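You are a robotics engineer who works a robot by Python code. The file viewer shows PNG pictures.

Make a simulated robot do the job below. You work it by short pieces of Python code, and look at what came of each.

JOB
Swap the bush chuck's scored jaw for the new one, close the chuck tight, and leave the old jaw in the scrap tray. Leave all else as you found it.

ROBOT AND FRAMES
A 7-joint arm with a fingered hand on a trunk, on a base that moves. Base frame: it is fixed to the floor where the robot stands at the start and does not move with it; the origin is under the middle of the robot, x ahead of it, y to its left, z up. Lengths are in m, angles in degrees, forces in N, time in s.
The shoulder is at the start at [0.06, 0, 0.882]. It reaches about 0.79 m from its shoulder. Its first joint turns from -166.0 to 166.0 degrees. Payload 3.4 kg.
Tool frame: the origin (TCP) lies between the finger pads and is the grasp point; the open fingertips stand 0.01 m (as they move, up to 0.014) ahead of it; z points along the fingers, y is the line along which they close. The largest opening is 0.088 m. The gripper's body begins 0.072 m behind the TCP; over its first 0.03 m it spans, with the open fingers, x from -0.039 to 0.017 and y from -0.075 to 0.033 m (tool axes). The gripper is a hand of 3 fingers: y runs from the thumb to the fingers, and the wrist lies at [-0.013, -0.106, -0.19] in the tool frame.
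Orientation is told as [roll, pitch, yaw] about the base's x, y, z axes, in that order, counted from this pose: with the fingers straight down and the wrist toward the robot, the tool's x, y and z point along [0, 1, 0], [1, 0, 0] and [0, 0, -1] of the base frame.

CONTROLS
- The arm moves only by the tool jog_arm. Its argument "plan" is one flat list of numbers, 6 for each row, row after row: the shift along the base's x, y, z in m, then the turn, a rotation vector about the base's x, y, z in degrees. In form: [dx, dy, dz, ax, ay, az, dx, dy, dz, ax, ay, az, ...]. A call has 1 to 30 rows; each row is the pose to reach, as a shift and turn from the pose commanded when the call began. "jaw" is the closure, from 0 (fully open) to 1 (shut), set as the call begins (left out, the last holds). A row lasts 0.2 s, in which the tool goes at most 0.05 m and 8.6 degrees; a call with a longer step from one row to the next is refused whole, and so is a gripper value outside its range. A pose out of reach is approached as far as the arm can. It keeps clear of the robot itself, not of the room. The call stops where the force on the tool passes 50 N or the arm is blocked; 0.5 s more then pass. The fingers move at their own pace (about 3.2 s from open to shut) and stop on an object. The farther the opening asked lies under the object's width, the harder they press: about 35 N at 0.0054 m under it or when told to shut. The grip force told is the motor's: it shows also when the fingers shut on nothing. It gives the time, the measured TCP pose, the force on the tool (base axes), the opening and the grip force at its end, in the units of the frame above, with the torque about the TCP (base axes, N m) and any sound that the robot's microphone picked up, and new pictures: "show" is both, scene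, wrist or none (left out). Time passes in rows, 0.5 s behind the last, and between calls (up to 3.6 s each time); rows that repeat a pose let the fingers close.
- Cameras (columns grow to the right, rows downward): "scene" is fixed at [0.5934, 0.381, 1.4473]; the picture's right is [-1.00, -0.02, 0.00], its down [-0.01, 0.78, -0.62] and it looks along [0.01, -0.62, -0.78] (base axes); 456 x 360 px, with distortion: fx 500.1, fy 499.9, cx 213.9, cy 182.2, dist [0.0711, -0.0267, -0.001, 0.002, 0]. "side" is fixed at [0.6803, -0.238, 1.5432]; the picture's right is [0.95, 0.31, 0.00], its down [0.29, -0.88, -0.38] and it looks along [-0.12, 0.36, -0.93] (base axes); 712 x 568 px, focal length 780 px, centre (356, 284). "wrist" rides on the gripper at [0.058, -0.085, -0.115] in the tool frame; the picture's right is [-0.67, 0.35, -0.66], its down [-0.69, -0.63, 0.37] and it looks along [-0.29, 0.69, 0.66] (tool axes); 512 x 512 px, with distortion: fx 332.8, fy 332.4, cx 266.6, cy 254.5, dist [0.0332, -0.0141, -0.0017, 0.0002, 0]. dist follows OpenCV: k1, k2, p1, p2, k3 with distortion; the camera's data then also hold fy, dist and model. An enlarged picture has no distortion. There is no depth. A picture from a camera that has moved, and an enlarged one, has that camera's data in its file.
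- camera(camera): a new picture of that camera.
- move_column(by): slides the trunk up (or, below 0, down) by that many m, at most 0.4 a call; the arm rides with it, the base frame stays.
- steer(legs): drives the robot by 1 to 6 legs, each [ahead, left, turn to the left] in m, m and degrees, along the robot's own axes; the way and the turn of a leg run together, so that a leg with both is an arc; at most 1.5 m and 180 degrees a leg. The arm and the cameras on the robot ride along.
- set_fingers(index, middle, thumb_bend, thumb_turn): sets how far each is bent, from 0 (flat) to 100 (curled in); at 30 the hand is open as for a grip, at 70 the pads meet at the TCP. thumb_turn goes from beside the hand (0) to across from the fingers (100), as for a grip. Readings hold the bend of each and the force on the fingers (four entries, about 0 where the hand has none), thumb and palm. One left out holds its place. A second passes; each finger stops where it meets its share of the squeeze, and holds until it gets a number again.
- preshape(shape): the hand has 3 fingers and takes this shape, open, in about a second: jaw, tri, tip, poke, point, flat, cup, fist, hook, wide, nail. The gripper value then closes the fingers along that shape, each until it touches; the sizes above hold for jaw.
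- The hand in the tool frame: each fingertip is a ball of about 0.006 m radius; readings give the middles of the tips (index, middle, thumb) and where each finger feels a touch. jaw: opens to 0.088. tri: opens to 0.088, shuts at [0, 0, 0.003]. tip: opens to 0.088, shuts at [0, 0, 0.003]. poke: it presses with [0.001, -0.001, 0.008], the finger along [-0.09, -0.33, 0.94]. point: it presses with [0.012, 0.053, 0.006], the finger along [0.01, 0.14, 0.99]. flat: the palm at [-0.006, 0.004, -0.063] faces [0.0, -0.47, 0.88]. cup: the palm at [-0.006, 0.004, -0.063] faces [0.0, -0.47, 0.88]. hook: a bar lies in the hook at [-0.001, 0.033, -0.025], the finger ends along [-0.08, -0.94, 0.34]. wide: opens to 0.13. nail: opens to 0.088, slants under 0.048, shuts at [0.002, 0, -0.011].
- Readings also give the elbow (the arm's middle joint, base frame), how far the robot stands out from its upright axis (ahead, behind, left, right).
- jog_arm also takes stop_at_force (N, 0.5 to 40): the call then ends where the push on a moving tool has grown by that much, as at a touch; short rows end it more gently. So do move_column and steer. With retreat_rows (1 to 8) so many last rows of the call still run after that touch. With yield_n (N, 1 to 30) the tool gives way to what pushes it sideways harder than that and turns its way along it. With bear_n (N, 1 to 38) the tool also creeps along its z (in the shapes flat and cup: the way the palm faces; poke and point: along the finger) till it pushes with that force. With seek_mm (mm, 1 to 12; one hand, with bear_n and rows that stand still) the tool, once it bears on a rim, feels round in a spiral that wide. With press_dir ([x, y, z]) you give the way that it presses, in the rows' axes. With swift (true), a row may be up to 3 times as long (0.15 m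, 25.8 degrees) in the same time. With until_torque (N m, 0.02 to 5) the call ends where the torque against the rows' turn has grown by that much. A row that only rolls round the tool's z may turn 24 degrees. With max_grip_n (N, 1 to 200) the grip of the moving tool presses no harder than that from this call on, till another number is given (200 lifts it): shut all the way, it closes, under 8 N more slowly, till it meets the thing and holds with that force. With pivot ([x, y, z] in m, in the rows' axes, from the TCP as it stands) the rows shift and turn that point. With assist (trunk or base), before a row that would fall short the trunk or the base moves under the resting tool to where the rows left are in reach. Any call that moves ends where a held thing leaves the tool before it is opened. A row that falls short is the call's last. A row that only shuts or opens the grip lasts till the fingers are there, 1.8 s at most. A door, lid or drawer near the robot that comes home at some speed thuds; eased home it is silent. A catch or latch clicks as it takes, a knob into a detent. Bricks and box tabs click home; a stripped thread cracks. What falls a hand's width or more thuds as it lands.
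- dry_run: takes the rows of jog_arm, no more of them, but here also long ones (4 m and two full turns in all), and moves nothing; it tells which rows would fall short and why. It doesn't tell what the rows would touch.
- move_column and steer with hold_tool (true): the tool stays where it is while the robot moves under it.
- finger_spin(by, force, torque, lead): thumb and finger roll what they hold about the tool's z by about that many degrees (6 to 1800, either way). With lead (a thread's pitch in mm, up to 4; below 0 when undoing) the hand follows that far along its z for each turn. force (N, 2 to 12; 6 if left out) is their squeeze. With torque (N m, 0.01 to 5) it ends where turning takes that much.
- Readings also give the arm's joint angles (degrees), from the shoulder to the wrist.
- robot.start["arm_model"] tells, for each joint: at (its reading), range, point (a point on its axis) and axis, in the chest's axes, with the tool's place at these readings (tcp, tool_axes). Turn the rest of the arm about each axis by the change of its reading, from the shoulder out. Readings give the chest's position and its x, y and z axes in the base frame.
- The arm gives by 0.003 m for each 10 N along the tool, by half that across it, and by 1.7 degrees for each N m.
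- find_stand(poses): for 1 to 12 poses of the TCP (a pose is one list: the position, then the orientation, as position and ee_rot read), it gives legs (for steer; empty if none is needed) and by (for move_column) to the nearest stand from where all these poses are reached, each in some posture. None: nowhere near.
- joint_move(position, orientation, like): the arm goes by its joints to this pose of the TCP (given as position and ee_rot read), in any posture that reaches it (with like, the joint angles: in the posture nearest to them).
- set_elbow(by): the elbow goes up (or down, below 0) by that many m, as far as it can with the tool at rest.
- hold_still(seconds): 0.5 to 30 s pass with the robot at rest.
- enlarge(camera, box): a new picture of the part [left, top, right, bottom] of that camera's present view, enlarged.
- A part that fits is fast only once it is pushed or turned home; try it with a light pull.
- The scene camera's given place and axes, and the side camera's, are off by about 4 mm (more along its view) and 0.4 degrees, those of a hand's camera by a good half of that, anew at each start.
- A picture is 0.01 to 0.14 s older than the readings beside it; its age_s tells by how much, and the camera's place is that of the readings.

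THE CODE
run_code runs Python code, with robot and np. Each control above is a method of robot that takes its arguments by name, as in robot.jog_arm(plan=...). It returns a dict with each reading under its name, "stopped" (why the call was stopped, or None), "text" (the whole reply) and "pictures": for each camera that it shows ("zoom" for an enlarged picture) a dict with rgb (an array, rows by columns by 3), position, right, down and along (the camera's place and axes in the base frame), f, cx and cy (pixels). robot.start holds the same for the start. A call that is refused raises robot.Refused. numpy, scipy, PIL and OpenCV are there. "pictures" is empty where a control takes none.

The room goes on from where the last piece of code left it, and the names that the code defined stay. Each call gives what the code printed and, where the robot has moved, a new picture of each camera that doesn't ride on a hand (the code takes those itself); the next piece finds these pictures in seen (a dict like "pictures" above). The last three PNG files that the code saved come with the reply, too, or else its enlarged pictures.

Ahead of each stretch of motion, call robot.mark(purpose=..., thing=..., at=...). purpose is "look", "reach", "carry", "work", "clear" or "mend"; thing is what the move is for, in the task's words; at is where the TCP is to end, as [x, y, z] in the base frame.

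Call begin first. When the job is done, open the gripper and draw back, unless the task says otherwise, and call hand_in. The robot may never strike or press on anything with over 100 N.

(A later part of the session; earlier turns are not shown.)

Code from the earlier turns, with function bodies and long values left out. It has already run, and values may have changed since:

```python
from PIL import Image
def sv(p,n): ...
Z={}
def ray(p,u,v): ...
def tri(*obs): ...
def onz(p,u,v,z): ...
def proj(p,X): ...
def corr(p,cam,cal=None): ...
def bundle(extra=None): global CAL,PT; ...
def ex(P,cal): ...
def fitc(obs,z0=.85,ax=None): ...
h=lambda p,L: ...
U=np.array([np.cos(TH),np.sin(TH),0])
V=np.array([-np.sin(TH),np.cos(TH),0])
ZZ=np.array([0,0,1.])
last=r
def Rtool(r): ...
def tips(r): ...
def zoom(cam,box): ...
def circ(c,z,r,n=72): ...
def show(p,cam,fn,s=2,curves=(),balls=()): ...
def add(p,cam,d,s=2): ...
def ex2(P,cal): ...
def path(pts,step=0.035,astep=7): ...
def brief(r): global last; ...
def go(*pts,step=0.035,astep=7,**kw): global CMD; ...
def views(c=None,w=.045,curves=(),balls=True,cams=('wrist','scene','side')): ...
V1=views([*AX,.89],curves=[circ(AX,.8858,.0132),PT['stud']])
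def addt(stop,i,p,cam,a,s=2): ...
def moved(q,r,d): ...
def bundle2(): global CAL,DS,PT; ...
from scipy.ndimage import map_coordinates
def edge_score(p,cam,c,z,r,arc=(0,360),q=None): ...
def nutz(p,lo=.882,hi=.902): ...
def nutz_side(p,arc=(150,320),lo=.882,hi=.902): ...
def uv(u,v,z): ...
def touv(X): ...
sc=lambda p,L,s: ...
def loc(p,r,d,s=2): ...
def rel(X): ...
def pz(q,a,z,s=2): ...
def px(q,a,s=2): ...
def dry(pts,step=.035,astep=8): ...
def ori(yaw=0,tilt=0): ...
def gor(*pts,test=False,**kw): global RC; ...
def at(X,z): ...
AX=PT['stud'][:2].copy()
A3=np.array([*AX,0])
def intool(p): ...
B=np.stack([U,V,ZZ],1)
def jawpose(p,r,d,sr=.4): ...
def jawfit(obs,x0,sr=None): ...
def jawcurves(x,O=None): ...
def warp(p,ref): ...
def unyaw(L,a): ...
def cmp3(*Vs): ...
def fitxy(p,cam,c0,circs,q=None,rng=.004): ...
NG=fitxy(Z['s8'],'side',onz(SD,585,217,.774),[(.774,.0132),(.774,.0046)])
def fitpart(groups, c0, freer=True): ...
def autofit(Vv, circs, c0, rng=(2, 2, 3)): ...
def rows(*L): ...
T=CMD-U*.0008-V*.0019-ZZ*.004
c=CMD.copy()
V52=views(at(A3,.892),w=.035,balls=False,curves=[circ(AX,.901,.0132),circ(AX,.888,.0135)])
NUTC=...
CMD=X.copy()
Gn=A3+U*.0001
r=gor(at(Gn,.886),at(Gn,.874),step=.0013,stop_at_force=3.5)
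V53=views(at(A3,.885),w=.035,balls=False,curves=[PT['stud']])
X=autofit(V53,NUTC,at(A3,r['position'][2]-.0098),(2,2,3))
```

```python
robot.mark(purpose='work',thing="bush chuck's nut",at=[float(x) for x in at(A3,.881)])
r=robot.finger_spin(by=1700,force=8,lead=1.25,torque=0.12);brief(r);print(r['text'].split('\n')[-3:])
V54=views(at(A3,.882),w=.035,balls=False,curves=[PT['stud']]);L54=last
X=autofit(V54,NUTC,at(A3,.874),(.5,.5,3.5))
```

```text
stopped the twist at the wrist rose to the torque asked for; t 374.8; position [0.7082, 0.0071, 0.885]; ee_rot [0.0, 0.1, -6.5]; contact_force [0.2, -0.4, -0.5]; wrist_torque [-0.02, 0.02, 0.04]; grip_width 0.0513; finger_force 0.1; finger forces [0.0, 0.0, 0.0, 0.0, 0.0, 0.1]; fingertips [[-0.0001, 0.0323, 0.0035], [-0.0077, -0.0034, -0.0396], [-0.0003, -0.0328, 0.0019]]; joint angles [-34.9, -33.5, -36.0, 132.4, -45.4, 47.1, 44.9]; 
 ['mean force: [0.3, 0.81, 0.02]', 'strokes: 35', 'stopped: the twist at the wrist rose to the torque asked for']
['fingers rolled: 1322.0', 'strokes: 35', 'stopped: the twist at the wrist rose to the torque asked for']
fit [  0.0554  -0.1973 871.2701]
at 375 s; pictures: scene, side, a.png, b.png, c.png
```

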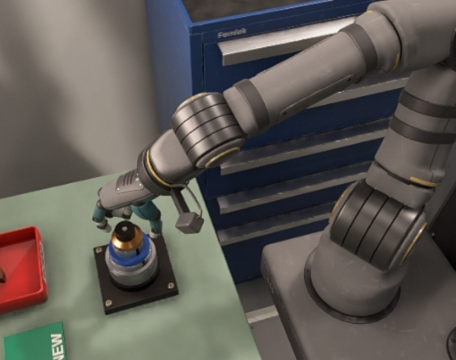

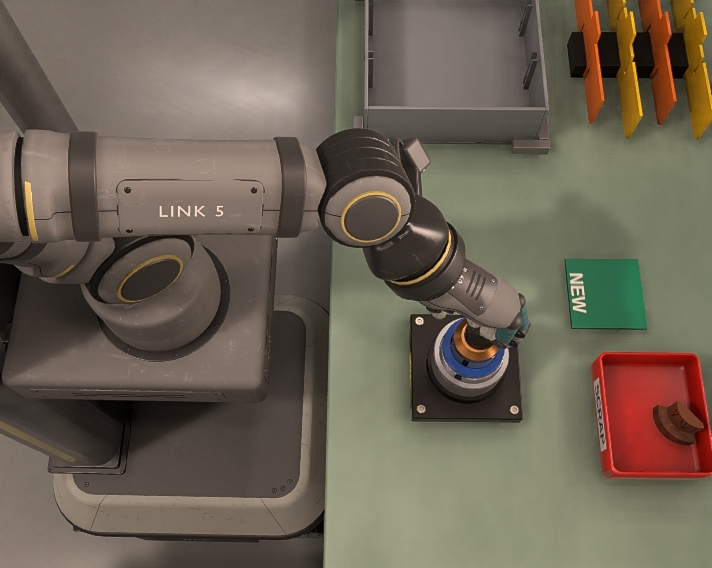

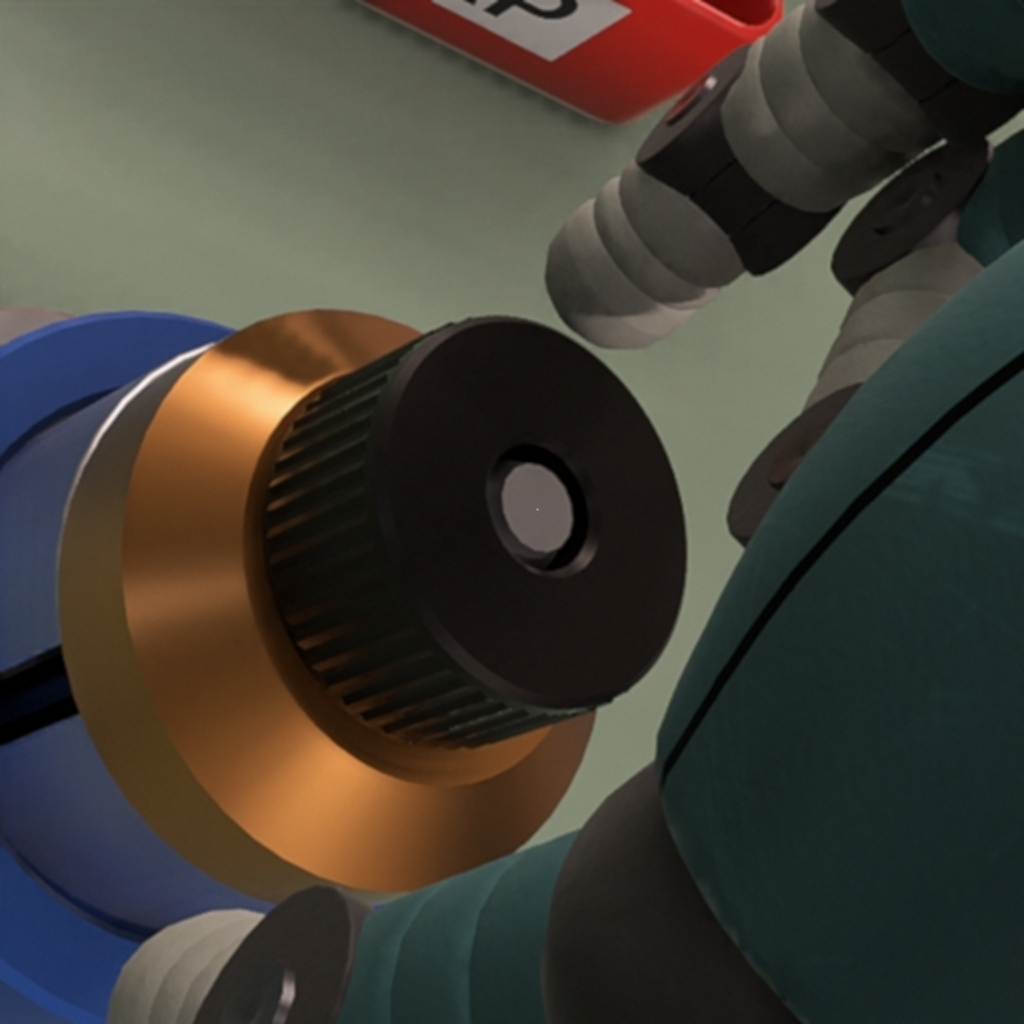

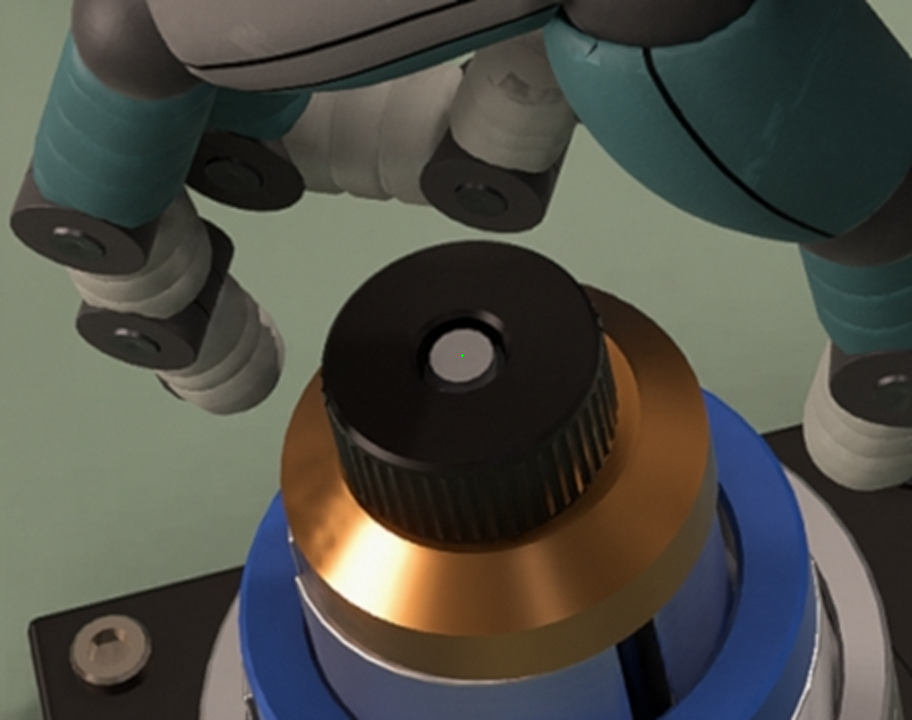

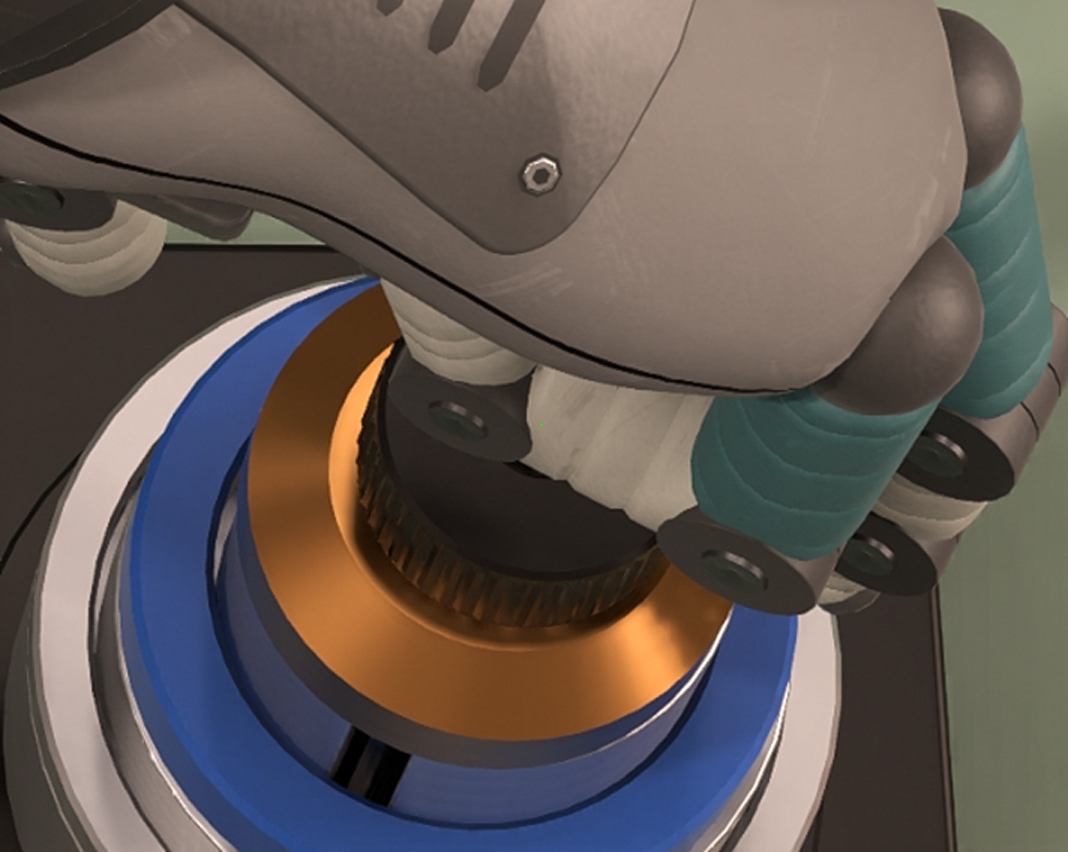

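```python
def nuth(p):
    zs=np.arange(.882,.888,.00002);s=[edge_score(p,'scene',AX-V[:2]*.0002,z-.0005,.0136,(225,335))+edge_score(p,'scene',AX-V[:2]*.0002,z-.013,.0135,(50,150)) for z in zs];return round(zs[np.argmax(s)],5)
Z['c6']=zoom('scene',[98,215,168,290])
print([nuth(p) for p in (Z['c2'],V1['scene'],Z['c6'],V54['scene'])])
im=np.hstack([Z['c2']['rgb'][10:200,100:300],Z['c6']['rgb'][10:200,100:300]]);im=(255*(im/255.)**.7).astype('uint8')
Image.fromarray(im).resize((1600,760),Image.LANCZOS).save('a.png')
P54,_=loc(V54['wrist'],L54,{'stud':(537,508)})
print(tri(px(corr(V54['scene'],'scene'),(872,422)),px(corr(V54['side'],'side'),(88,216),1.5))[0],tips(L54))
```

```text
[np.float64(0.88462), np.float64(0.88452), np.float64(0.88428), np.float64(0.88428)]
true TCP [0.7081 0.0071 0.885 ] uv rel axis [-0.0091  0.0041  0.885 ] d [-0.0001 -0.     -0.    ] [ 0.  0. -0.]
[0.6776 0.0122 0.8826] [[ 0.7403  0.0033  0.8814]
 [ 0.704  -0.0002  0.9246]
 [ 0.6756  0.0105  0.8832]]
at 375 s; pictures: a.png
```

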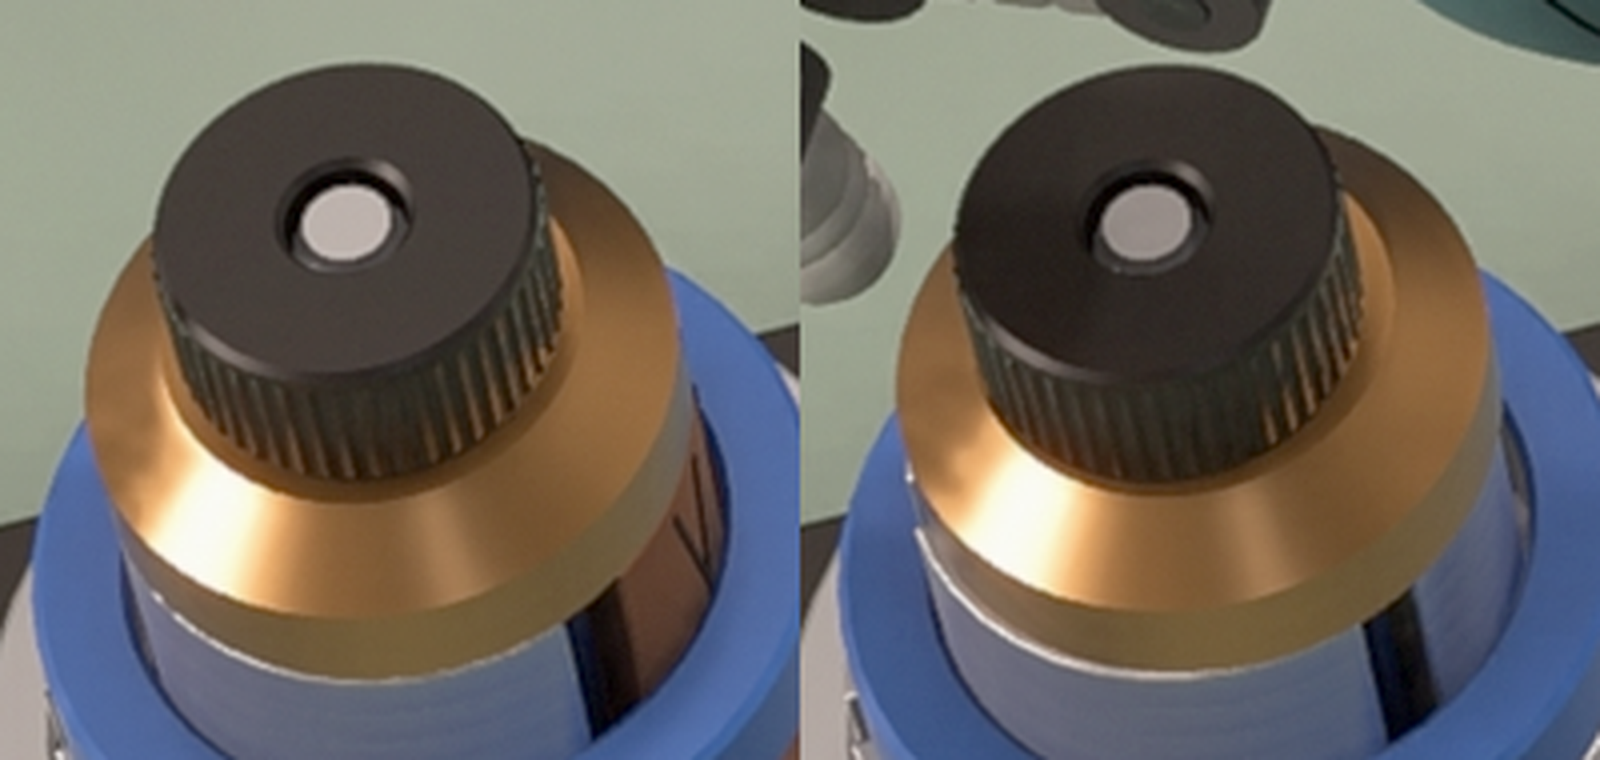

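```python
CMD=np.array([.7093,.0081,.8847]);T=at(A3,.8812)
r=gor(T,step=.004)
r=gor(*[T]*8,jaw=1,max_grip_n=22)
V55=views(at(A3,.882),w=.035,balls=False,curves=[PT['stud']]);L55=last
```

```text
stopped None; t 375.8; position [0.7186, 0.007, 0.8828]; ee_rot [0.0, 0.1, -6.5]; contact_force [0.0, 0.6, 0.2]; wrist_torque [0.03, -0.01, 0.0]; grip_width 0.0512; finger_force 0.1; finger forces [0.0, 0.0, 0.0, 0.0, 0.1, 0.0]; fingertips [[-0.0001, 0.0323, 0.0035], [-0.0077, -0.0034, -0.0396], [-0.0003, -0.0328, 0.0019]]; joint angles [-35.6, -31.5, -37.8, 131.2, -44.9, 45.7, 44.1]; 
 ["joints allow a turn about the tool's z of: [170.0, -190.0]"]
stopped None; t 379.5; position [0.7183, 0.0076, 0.8819]; ee_rot [0.0, 0.0, -6.5]; contact_force [0.8, 0.6, 0.5]; wrist_torque [0.02, 0.02, 0.02]; grip_width 0.0213; finger_force 9.7; finger forces [11.6, 0.0, 0.1, 0.1, 11.3, 0.0]; fingertips [[0.0011, 0.0148, 0.0028], [-0.0071, -0.0023, -0.0487], [0.0013, -0.0179, 0.0022]]; joint angles [-35.7, -31.3, -37.9, 131.2, -44.9, 45.5, 44.1]; 
 ['mean force: [-0.09, 0.57, 0.23]', 'touch: [[-0.0003, 0.0114, 0.0029], -, [0.0002, -0.0141, 0.0016]]', "joints allow a turn about the tool's z of: [170.0, -190.0]"]
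at 380 s; pictures: scene, side, a.png, b.png, c.png
```

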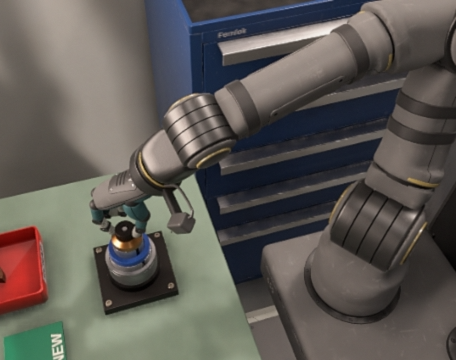

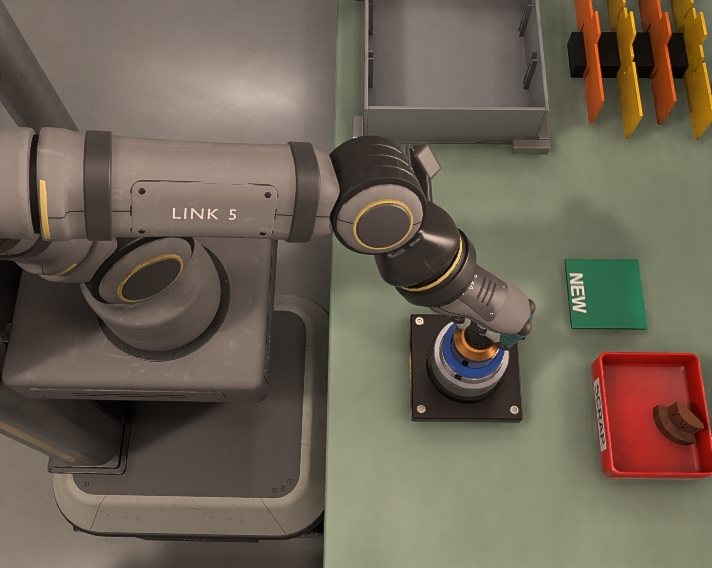

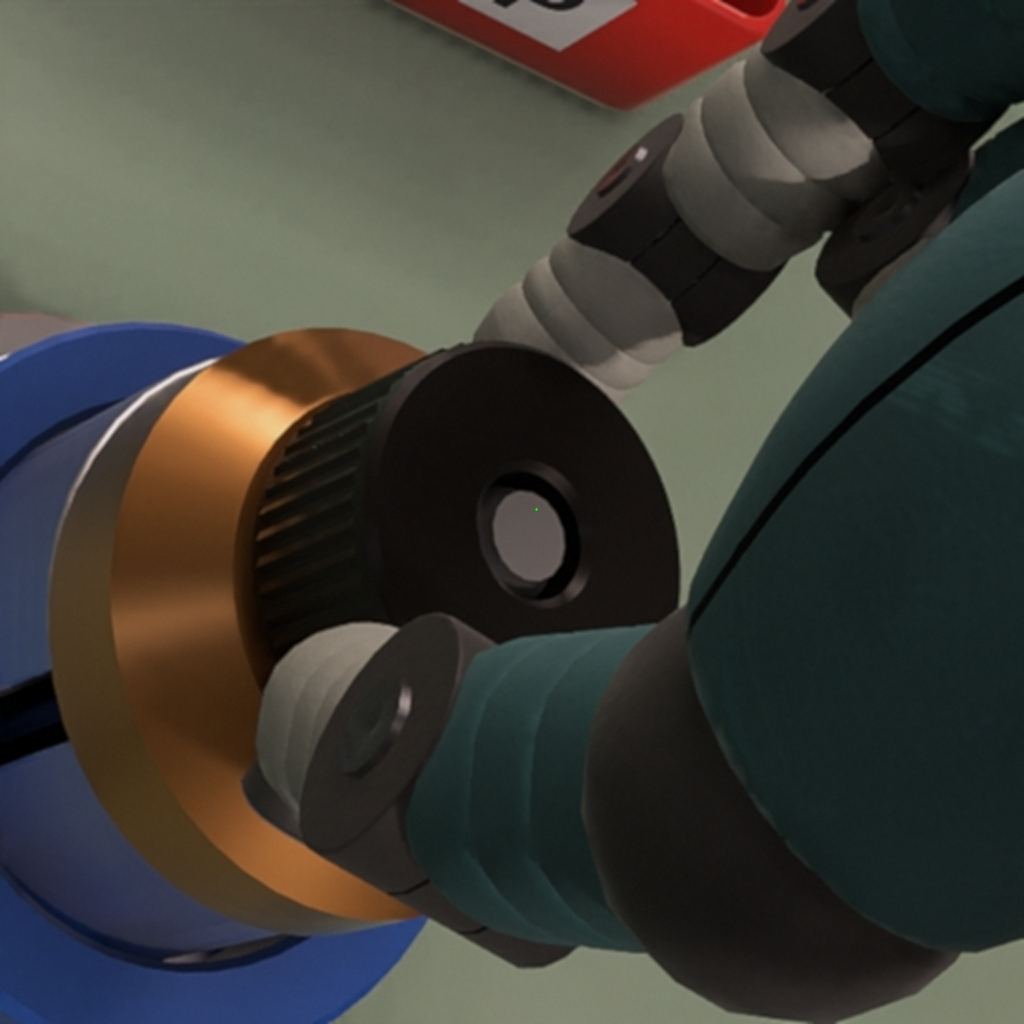

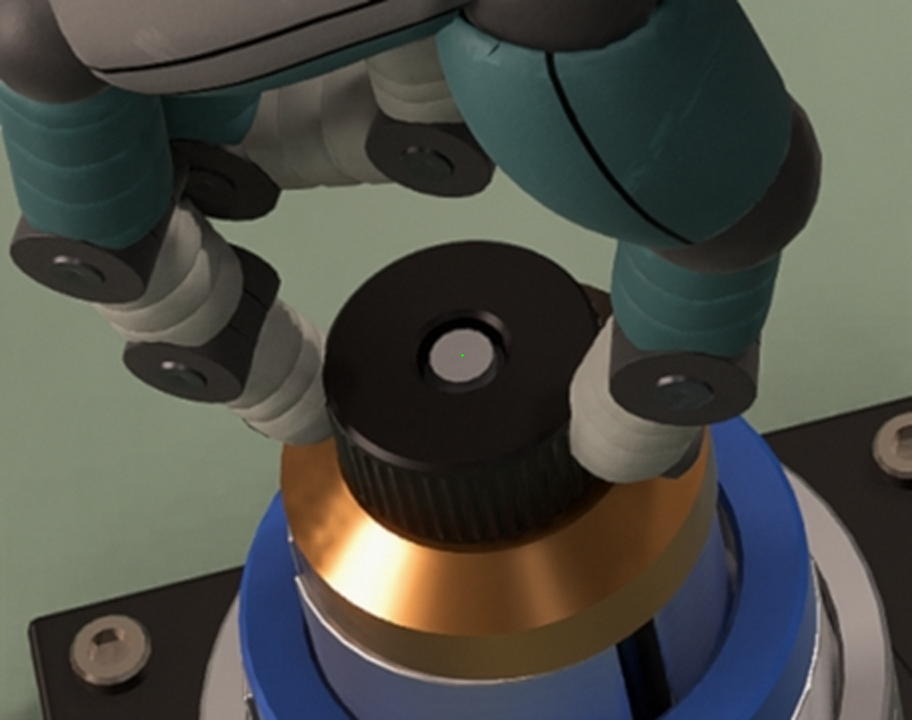

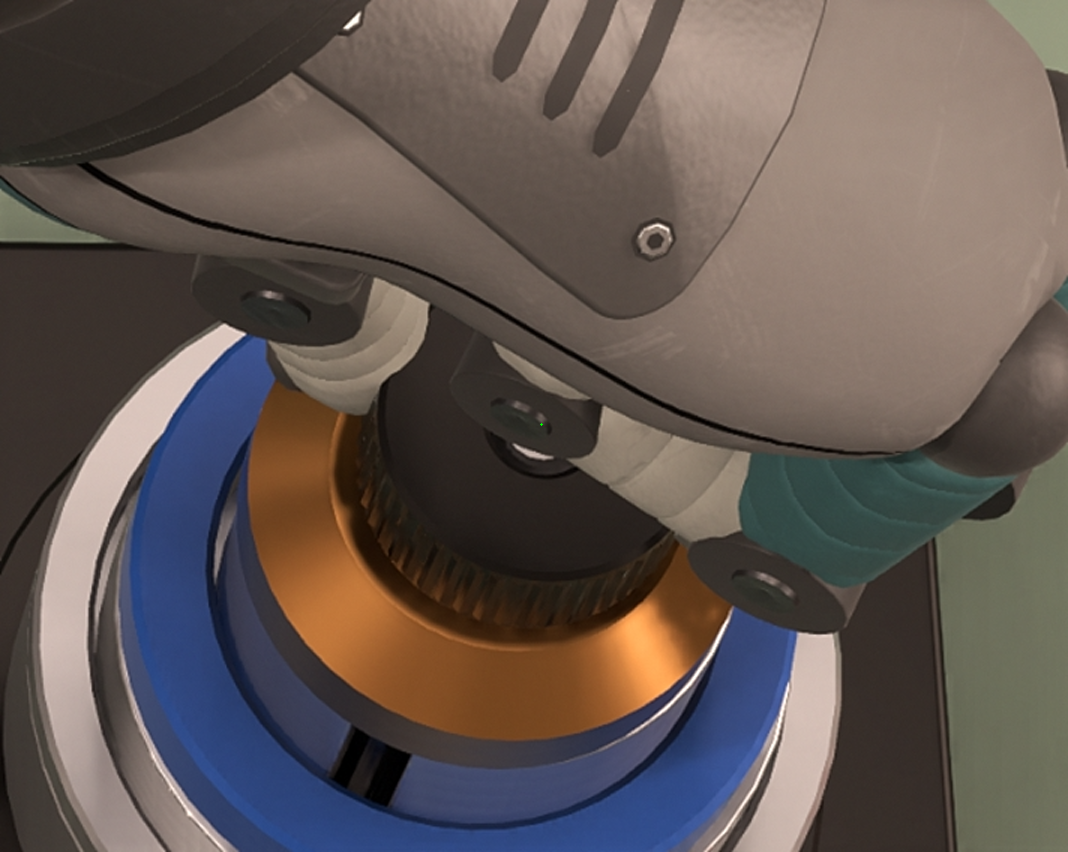

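```python
pv=Rtool(last)@np.array([-.0013,-.0016,0])
r=robot.jog_arm(plan=rows(*[(0,0,0,0,0,-a) for a in np.arange(2.5,45.1,2.5)]),pivot=[float(x) for x in pv],until_torque=0.2);brief(r)
V56=views(at(A3,.882),w=.035,balls=False);L56=last;print(nuth(V55['scene']),nuth(V56['scene']))
def knurl(p,a0=40,a1=150):
    q=corr(p,'scene');a=np.radians(np.arange(a0,a1,.25));g=p['rgb'].astype(float).mean(2);o=[]
    for z in np.arange(.8725,.8835,.0002):
        uvp=proj(q,np.stack([AX[0]+.0137*np.cos(a),AX[1]+.0137*np.sin(a),z+0*a],1));o.append(map_coordinates(g,uvp.T[::-1],order=3))
    return np.array(o)
im=np.vstack([knurl(v['scene']) for v in (V54,V55,V56)]);Image.fromarray(np.clip(im*4,0,255).astype('uint8')).resize((1320,500)).save('a.png')
```

```text
stopped stopped in row 11: the torque grew by the amount asked; the commanded pose is now the measured one; t 382.8; position [0.7166, 0.0054, 0.8832]; ee_rot [0.1, -0.1, -29.2]; contact_force [2.2, 0.8, 1.2]; wrist_torque [0.01, -0.07, 0.24]; grip_width 0.019; finger_force 21.9; finger forces [23.7, 0.0, 0.1, 0.2, 21.9, 0.0]; fingertips [[0.0015, 0.0146, 0.0034], [-0.0071, -0.0023, -0.0487], [-0.0026, -0.0154, 0.0019]]; joint angles [-28.0, -22.9, -26.4, 128.8, -47.1, 54.0, 70.5]; 
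 ['touch: [[0.0008, 0.0129, 0.0029], -, [-0.0019, -0.0129, 0.0028]]', "joints allow a turn about the tool's z of: [150.0, -220.0]", 'stopped in row 11: the torque grew by the amount asked; the commanded pose is now the measured one']
0.88424 0.88412
at 383 s; pictures: scene, side, b.png, c.png, a.png
```

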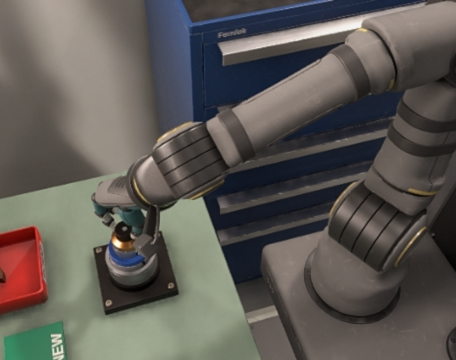

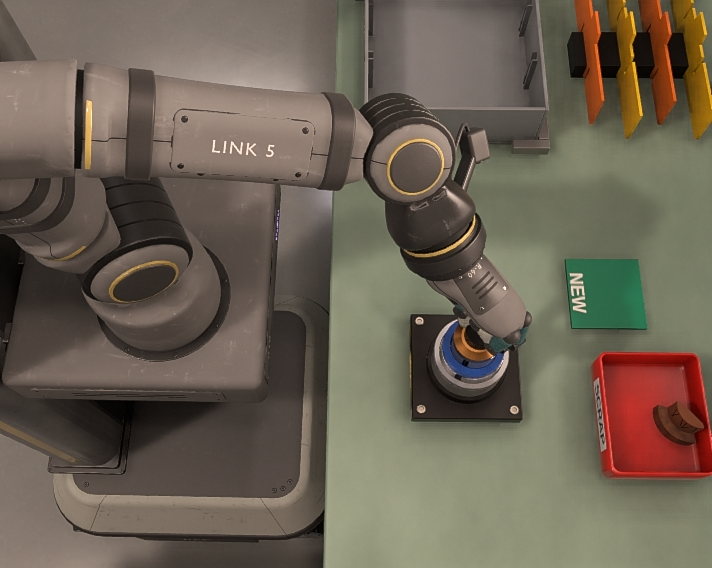

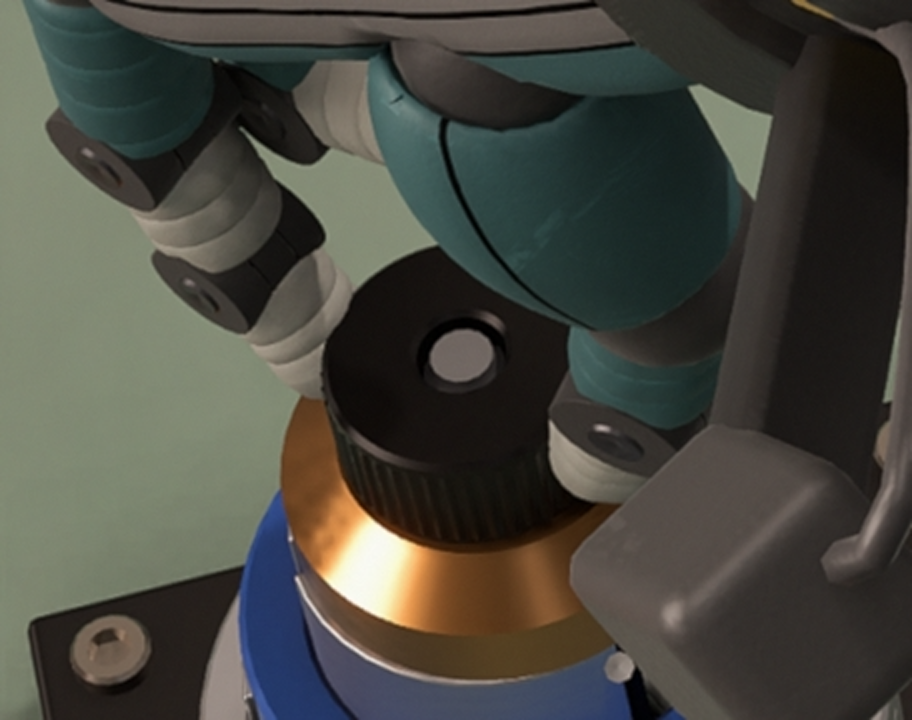

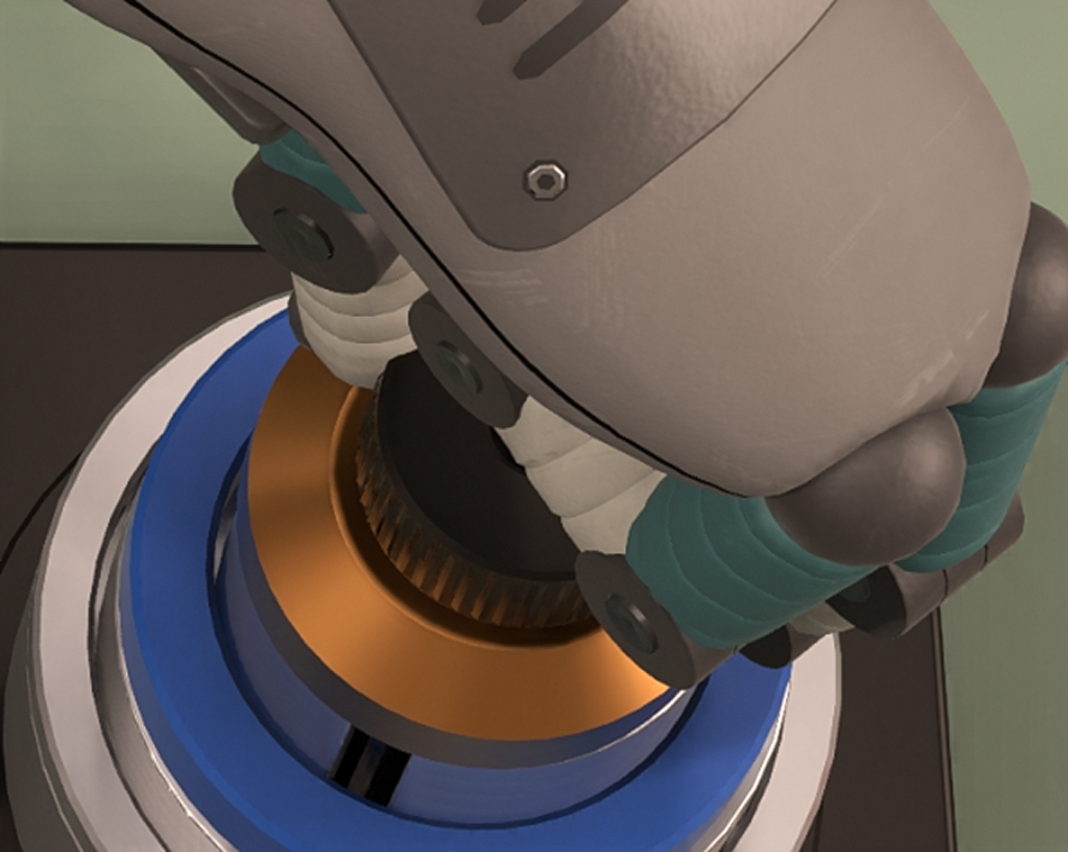

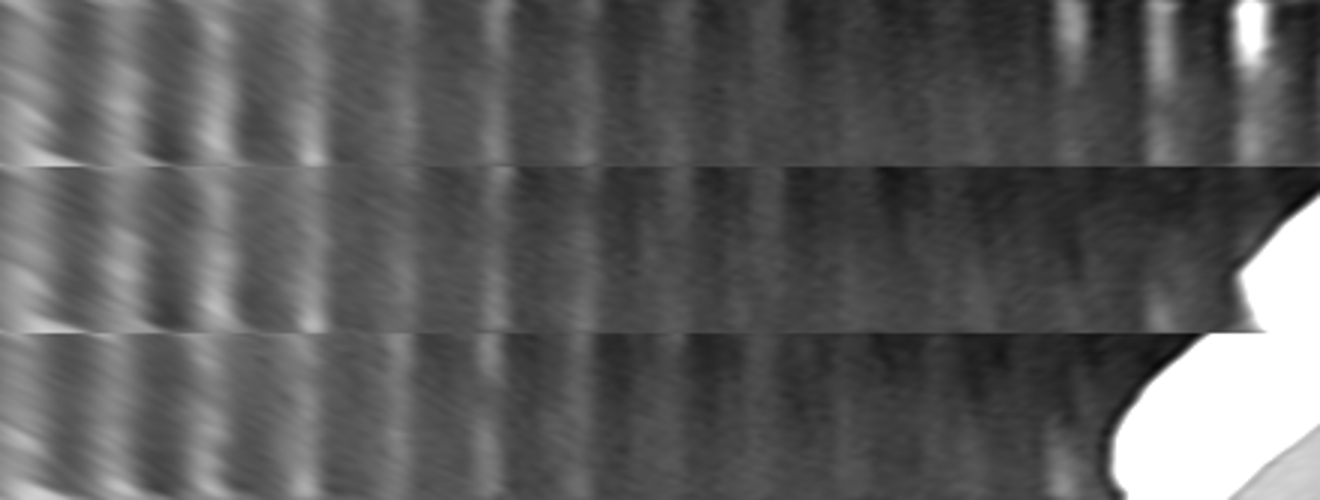

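```python
r=robot.jog_arm(plan=rows(*[(0,0,0,0,0,-a) for a in np.arange(1.5,21.1,1.5)]),until_torque=0.14);brief(r)
V57=views(at(A3,.882),w=.035,balls=False);L57=last
def knurl2(p,a0=195,a1=275):
    q=corr(p,'side');a=np.radians(np.arange(a0,a1,.25));g=p['rgb'].astype(float).mean(2);o=[]
    for z in np.arange(.8725,.8835,.0002):
        uvp=proj(q,np.stack([AX[0]+.0137*np.cos(a),AX[1]+.0137*np.sin(a),z+0*a],1));o.append(map_coordinates(g,uvp.T[::-1],order=3))
    return np.array(o)
im=np.vstack([knurl2(v['side']) for v in (V55,V56,V57)]);Image.fromarray(np.clip(im*3,0,255).astype('uint8')).resize((1280,500)).save('b.png')
```

```text
stopped None; t 386.7; position [0.7246, 0.0068, 0.8825]; ee_rot [0.5, -0.3, -50.1]; contact_force [23.1, 0.0, 0.0]; wrist_torque [0.01, -0.05, 0.12]; grip_width 0.0146; finger_force 21.9; finger forces [25.9, 0.0, 0.1, 0.0, 11.6, 0.0]; fingertips [[0.0004, 0.0086, 0.0017], [-0.0071, -0.0023, -0.0487], [0.0081, 0.0101, -0.0068]]; joint angles [-25.3, -13.7, -21.3, 122.3, -45.3, 64.4, 89.7]; 
 ['touch: [[0.0009, 0.0081, 0.0008], -, [0.004, 0.0075, -0.0028]]', "joints allow a turn about the tool's z of: [130.0, -240.0]"]
at 387 s; pictures: scene, side, a.png, c.png, b.png
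```

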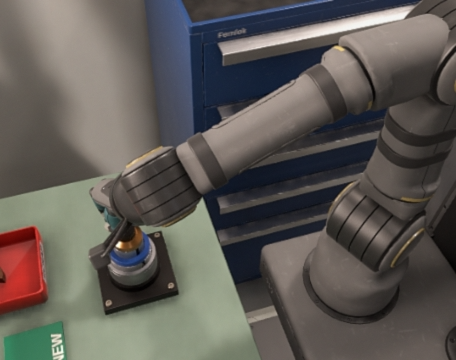

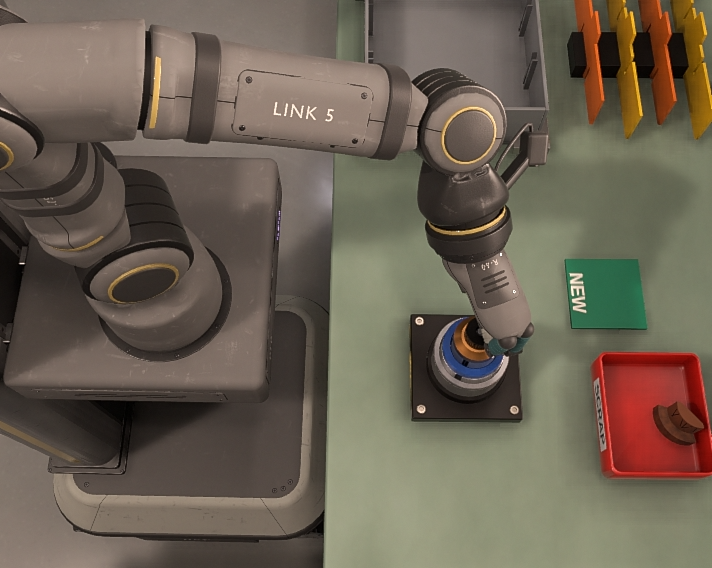

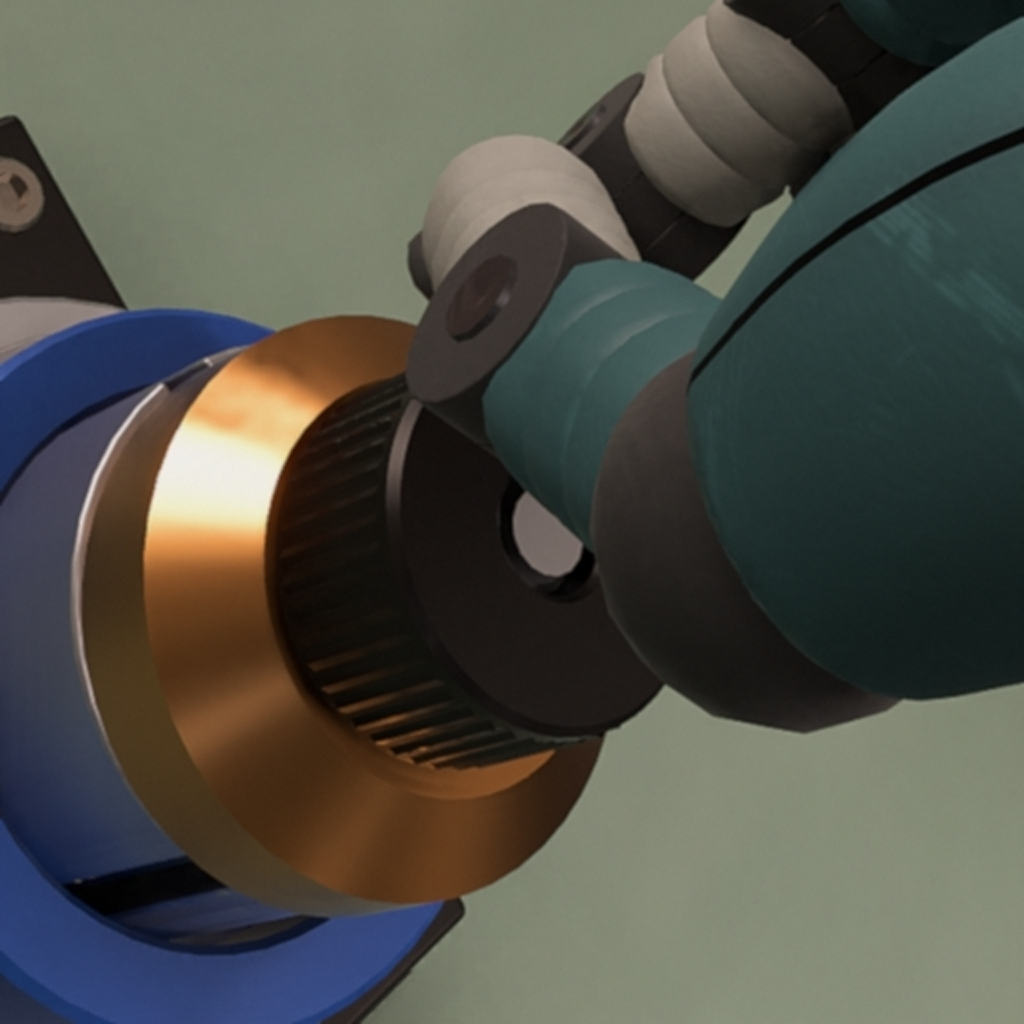

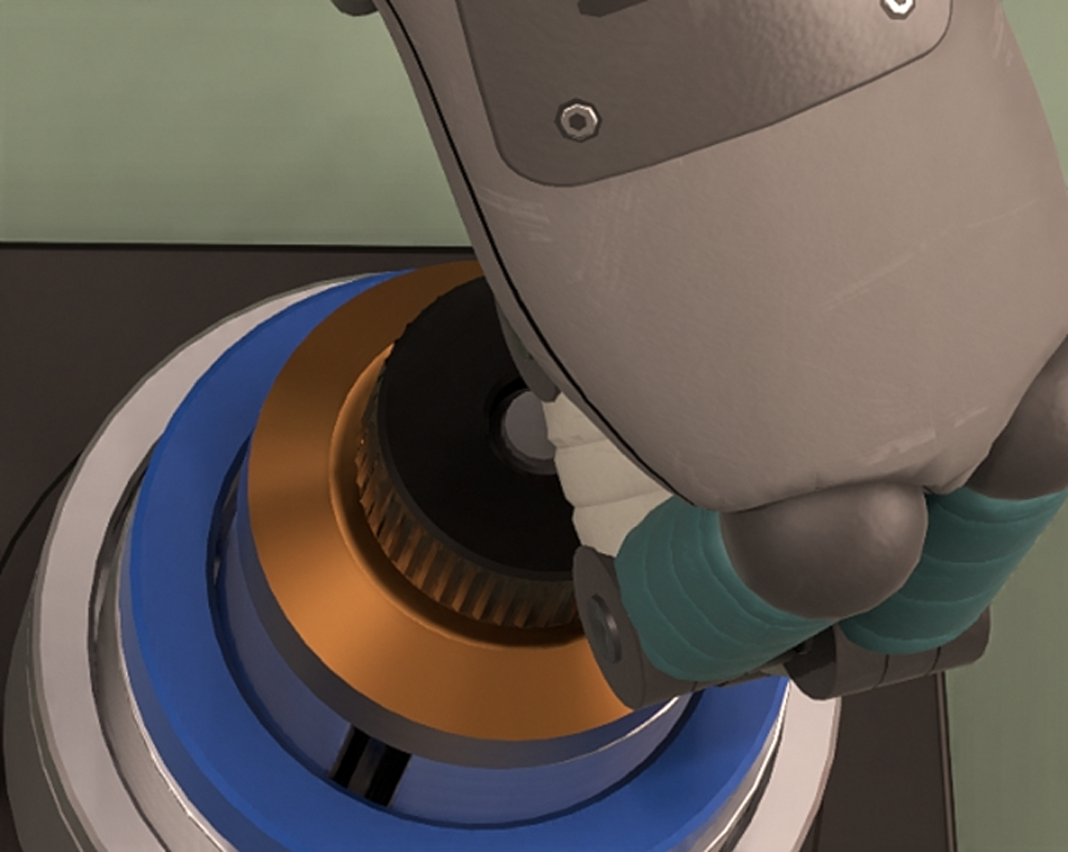

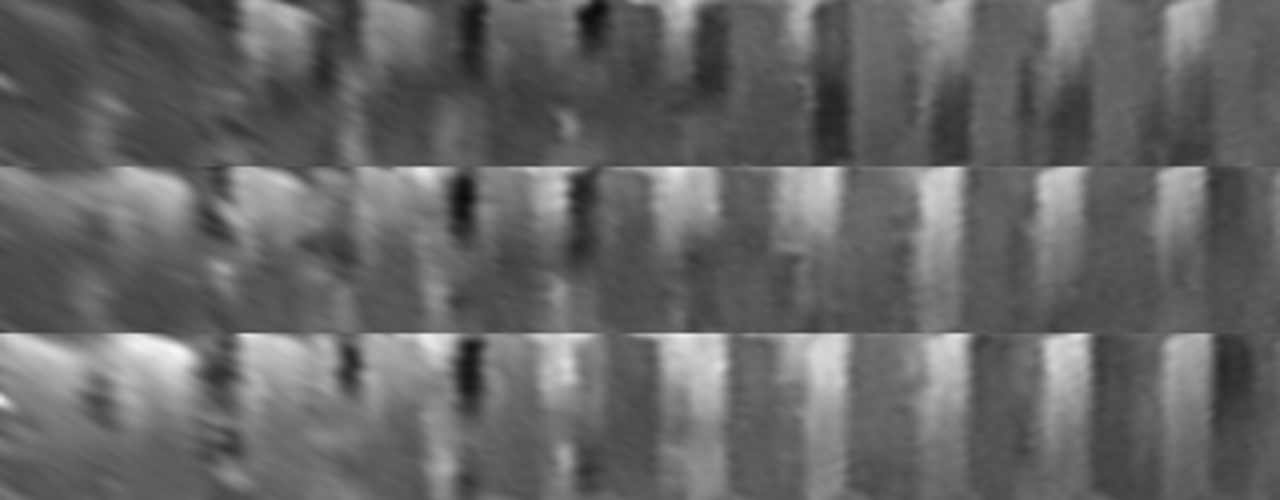

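```python
import inspect
print(last['text'])
p=robot.enlarge(camera='scene',box=[70,170,200,300])
p2=robot.enlarge(camera='side',box=[400,280,560,420])
p3=robot.camera(camera='wrist')
from PIL import Image
Image.fromarray(p['pictures']['zoom']['rgb']).save('a.png')
Image.fromarray(p2['pictures']['zoom']['rgb']).save('b.png')
Image.fromarray(p3['pictures']['wrist']['rgb']).save('c.png')
```

```text
t: 386.7
position: [0.7246, 0.0068, 0.8825]
ee_rot: [0.5, -0.3, -50.1]
contact_force: [23.1, 0.0, 0.0]
wrist_torque: [0.01, -0.05, 0.12]
grip_width: 0.0146
finger_force: 21.9
shape: tip
bend: [69.0, 100.0, 83.0, 100.0]
finger forces: [25.9, 0.0, 0.1, 0.0, 11.6, 0.0]
fingertips: [[0.0004, 0.0086, 0.0017], [-0.0071, -0.0023, -0.0487], [0.0081, 0.0101, -0.0068]]
touch: [[0.0009, 0.0081, 0.0008], -, [0.004, 0.0075, -0.0028]]
joint angles: [-25.3, -13.7, -21.3, 122.3, -45.3, 64.4, 89.7]
elbow: [0.3643, -0.0378, 1.1448]
joints allow a turn about the tool's z of: [130.0, -240.0]
trunk travel left (down, up): [-0.356, 0.234]
robot x, y, heading: [0.3173, -0.0298, 17.3]
stands out: [0.429, 0.263, 0.276, 0.241]
chest position: [0.3198, -0.0262, 0.8835]
chest axes: [[0.9547, 0.2975, -0.0019], [-0.2975, 0.9547, 0.0003], [0.0019, 0.0003, 1.0]]
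at 387 s; pictures: a.png, b.png, c.png
```

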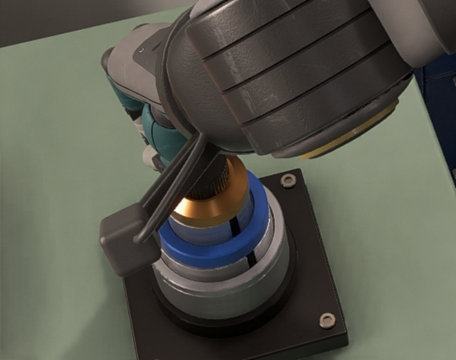

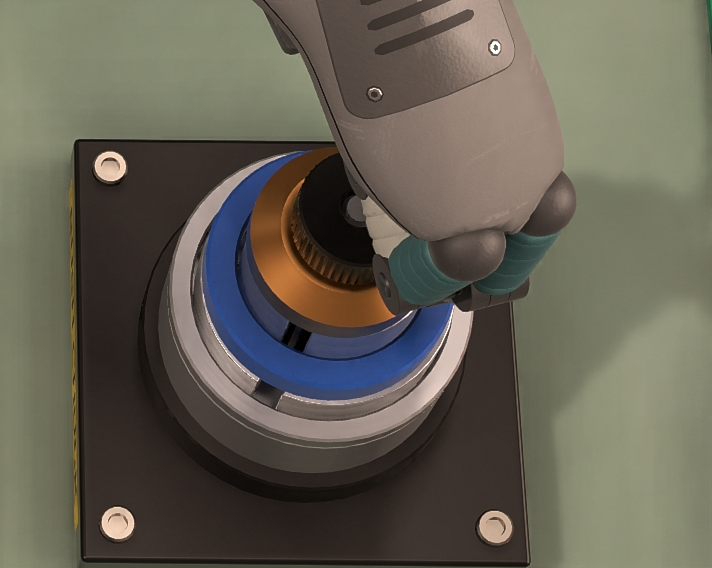

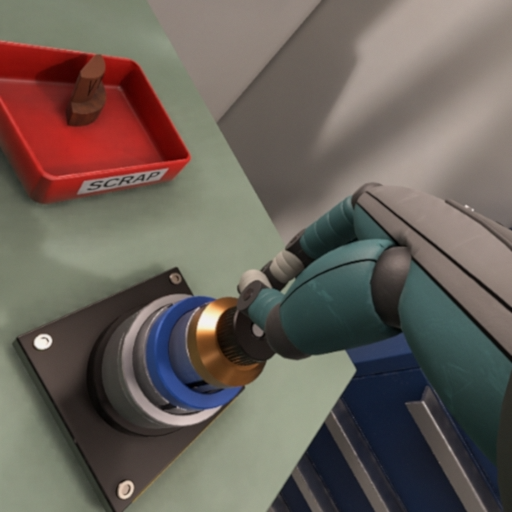

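```python
robot.mark(purpose='clear',thing='chuck nut',at=[0.730,0.005,0.925])
r=robot.jog_arm(plan=[0.005,0,0,0,0,0, 0.010,-0.0005,0.001,0,0,0, 0.013,-0.001,0.004,0,0,0, 0.014,-0.001,0.012,0,0,0, 0.014,-0.001,0.026,0,0,0, 0.013,-0.001,0.042,0,0,0],show='wrist');brief(r)
Image.fromarray(r['pictures']['wrist']['rgb']).save('c.png')
```

```text
stopped stopped in row 4: the held thing left the tool; the commanded pose is now the measured one; t 387.8; position [0.7306, 0.0037, 0.8874]; ee_rot [0.0, 0.1, -50.5]; contact_force [1.9, -1.1, -0.5]; wrist_torque [-0.03, -0.01, 0.01]; grip_width 0.0083; finger_force 0.2; finger forces [0.0, 0.1, 0.0, 0.1, 0.0, 0.1]; fingertips [[0.0027, 0.0032, 0.0013], [-0.0071, -0.0023, -0.0487], [0.0093, 0.0056, -0.0035]]; joint angles [-24.9, -11.8, -22.2, 119.7, -44.1, 64.6, 87.8]; 
 ["joints allow a turn about the tool's z of: [110.0, -210.0]", 'stopped in row 4: the held thing left the tool; the commanded pose is now the measured one']
at 388 s; pictures: scene, side, c.png
```

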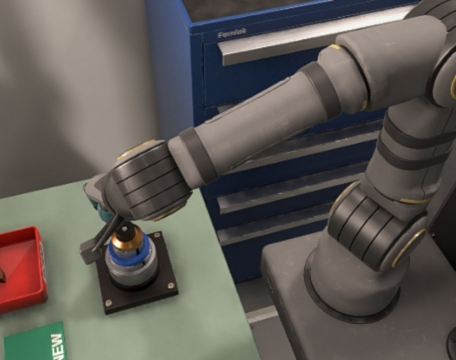

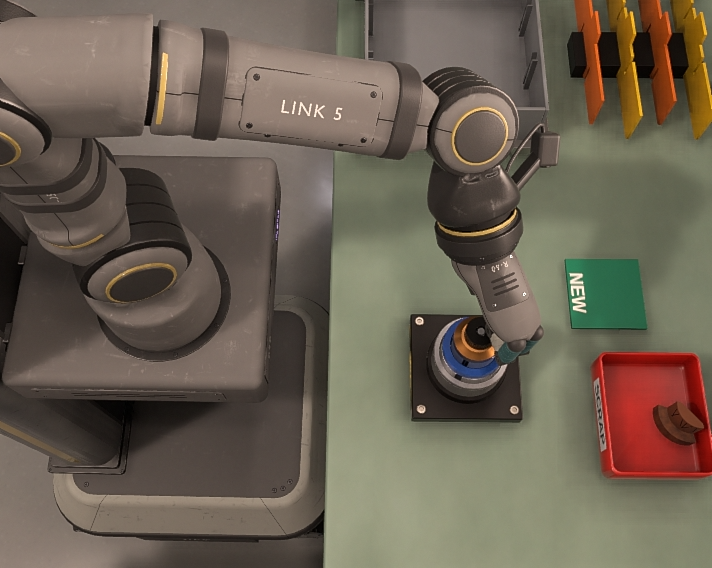

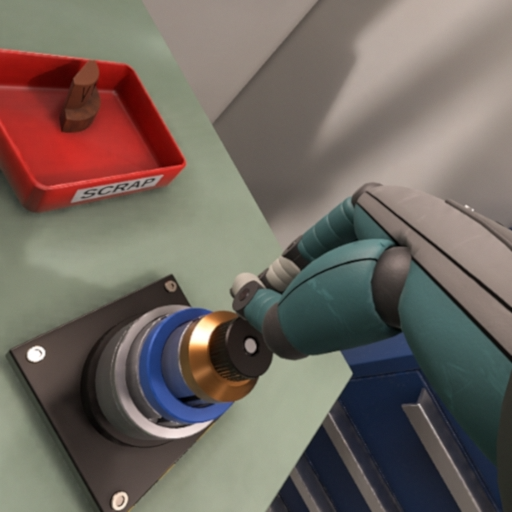

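```python
CMD=np.array(last['position'])
end=CMD+B@np.array([-0.04,0.05,0.13])
robot.mark(purpose='clear',thing='chuck nut',at=[float(x) for x in end])
r=robot.jog_arm(plan=rows((0,0,20),(-2,2,50),(-10,12,82),(-24,30,110),(-35,44,125),(-40,50,130)),jaw=0,show='wrist');brief(r)
p=zoom('scene',[98,215,168,290]);p2=zoom('side',[420,308,526,402])
print(nuth(p))
Image.fromarray(p['rgb']).resize((p['rgb'].shape[1]*2,p['rgb'].shape[0]*2),Image.LANCZOS).save('a.png')
Image.fromarray(p2['rgb']).save('b.png')
Image.fromarray(r['pictures']['wrist']['rgb']).save('c.png')
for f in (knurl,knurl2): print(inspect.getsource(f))
print(type(V55),type(V57))
```

```text
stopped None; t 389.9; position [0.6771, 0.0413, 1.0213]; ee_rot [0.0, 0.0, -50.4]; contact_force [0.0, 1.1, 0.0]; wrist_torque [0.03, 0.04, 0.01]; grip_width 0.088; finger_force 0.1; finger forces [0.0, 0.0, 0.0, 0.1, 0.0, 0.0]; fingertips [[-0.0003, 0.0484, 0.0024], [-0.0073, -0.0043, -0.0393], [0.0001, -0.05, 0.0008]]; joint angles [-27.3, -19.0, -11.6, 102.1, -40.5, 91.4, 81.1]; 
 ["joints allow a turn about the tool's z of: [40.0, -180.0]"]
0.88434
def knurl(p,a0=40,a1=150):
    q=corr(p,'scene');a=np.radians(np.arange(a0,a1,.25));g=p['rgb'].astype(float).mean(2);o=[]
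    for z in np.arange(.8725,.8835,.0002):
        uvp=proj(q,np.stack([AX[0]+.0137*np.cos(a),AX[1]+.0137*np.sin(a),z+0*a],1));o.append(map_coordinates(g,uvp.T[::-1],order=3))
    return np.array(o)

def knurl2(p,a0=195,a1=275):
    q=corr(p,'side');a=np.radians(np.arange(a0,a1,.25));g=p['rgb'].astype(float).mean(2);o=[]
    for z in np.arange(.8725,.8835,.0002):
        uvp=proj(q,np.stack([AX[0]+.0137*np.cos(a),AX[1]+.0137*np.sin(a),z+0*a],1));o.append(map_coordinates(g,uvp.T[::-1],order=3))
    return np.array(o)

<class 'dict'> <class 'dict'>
at 390 s; pictures: scene, side, a.png, b.png, c.png
```

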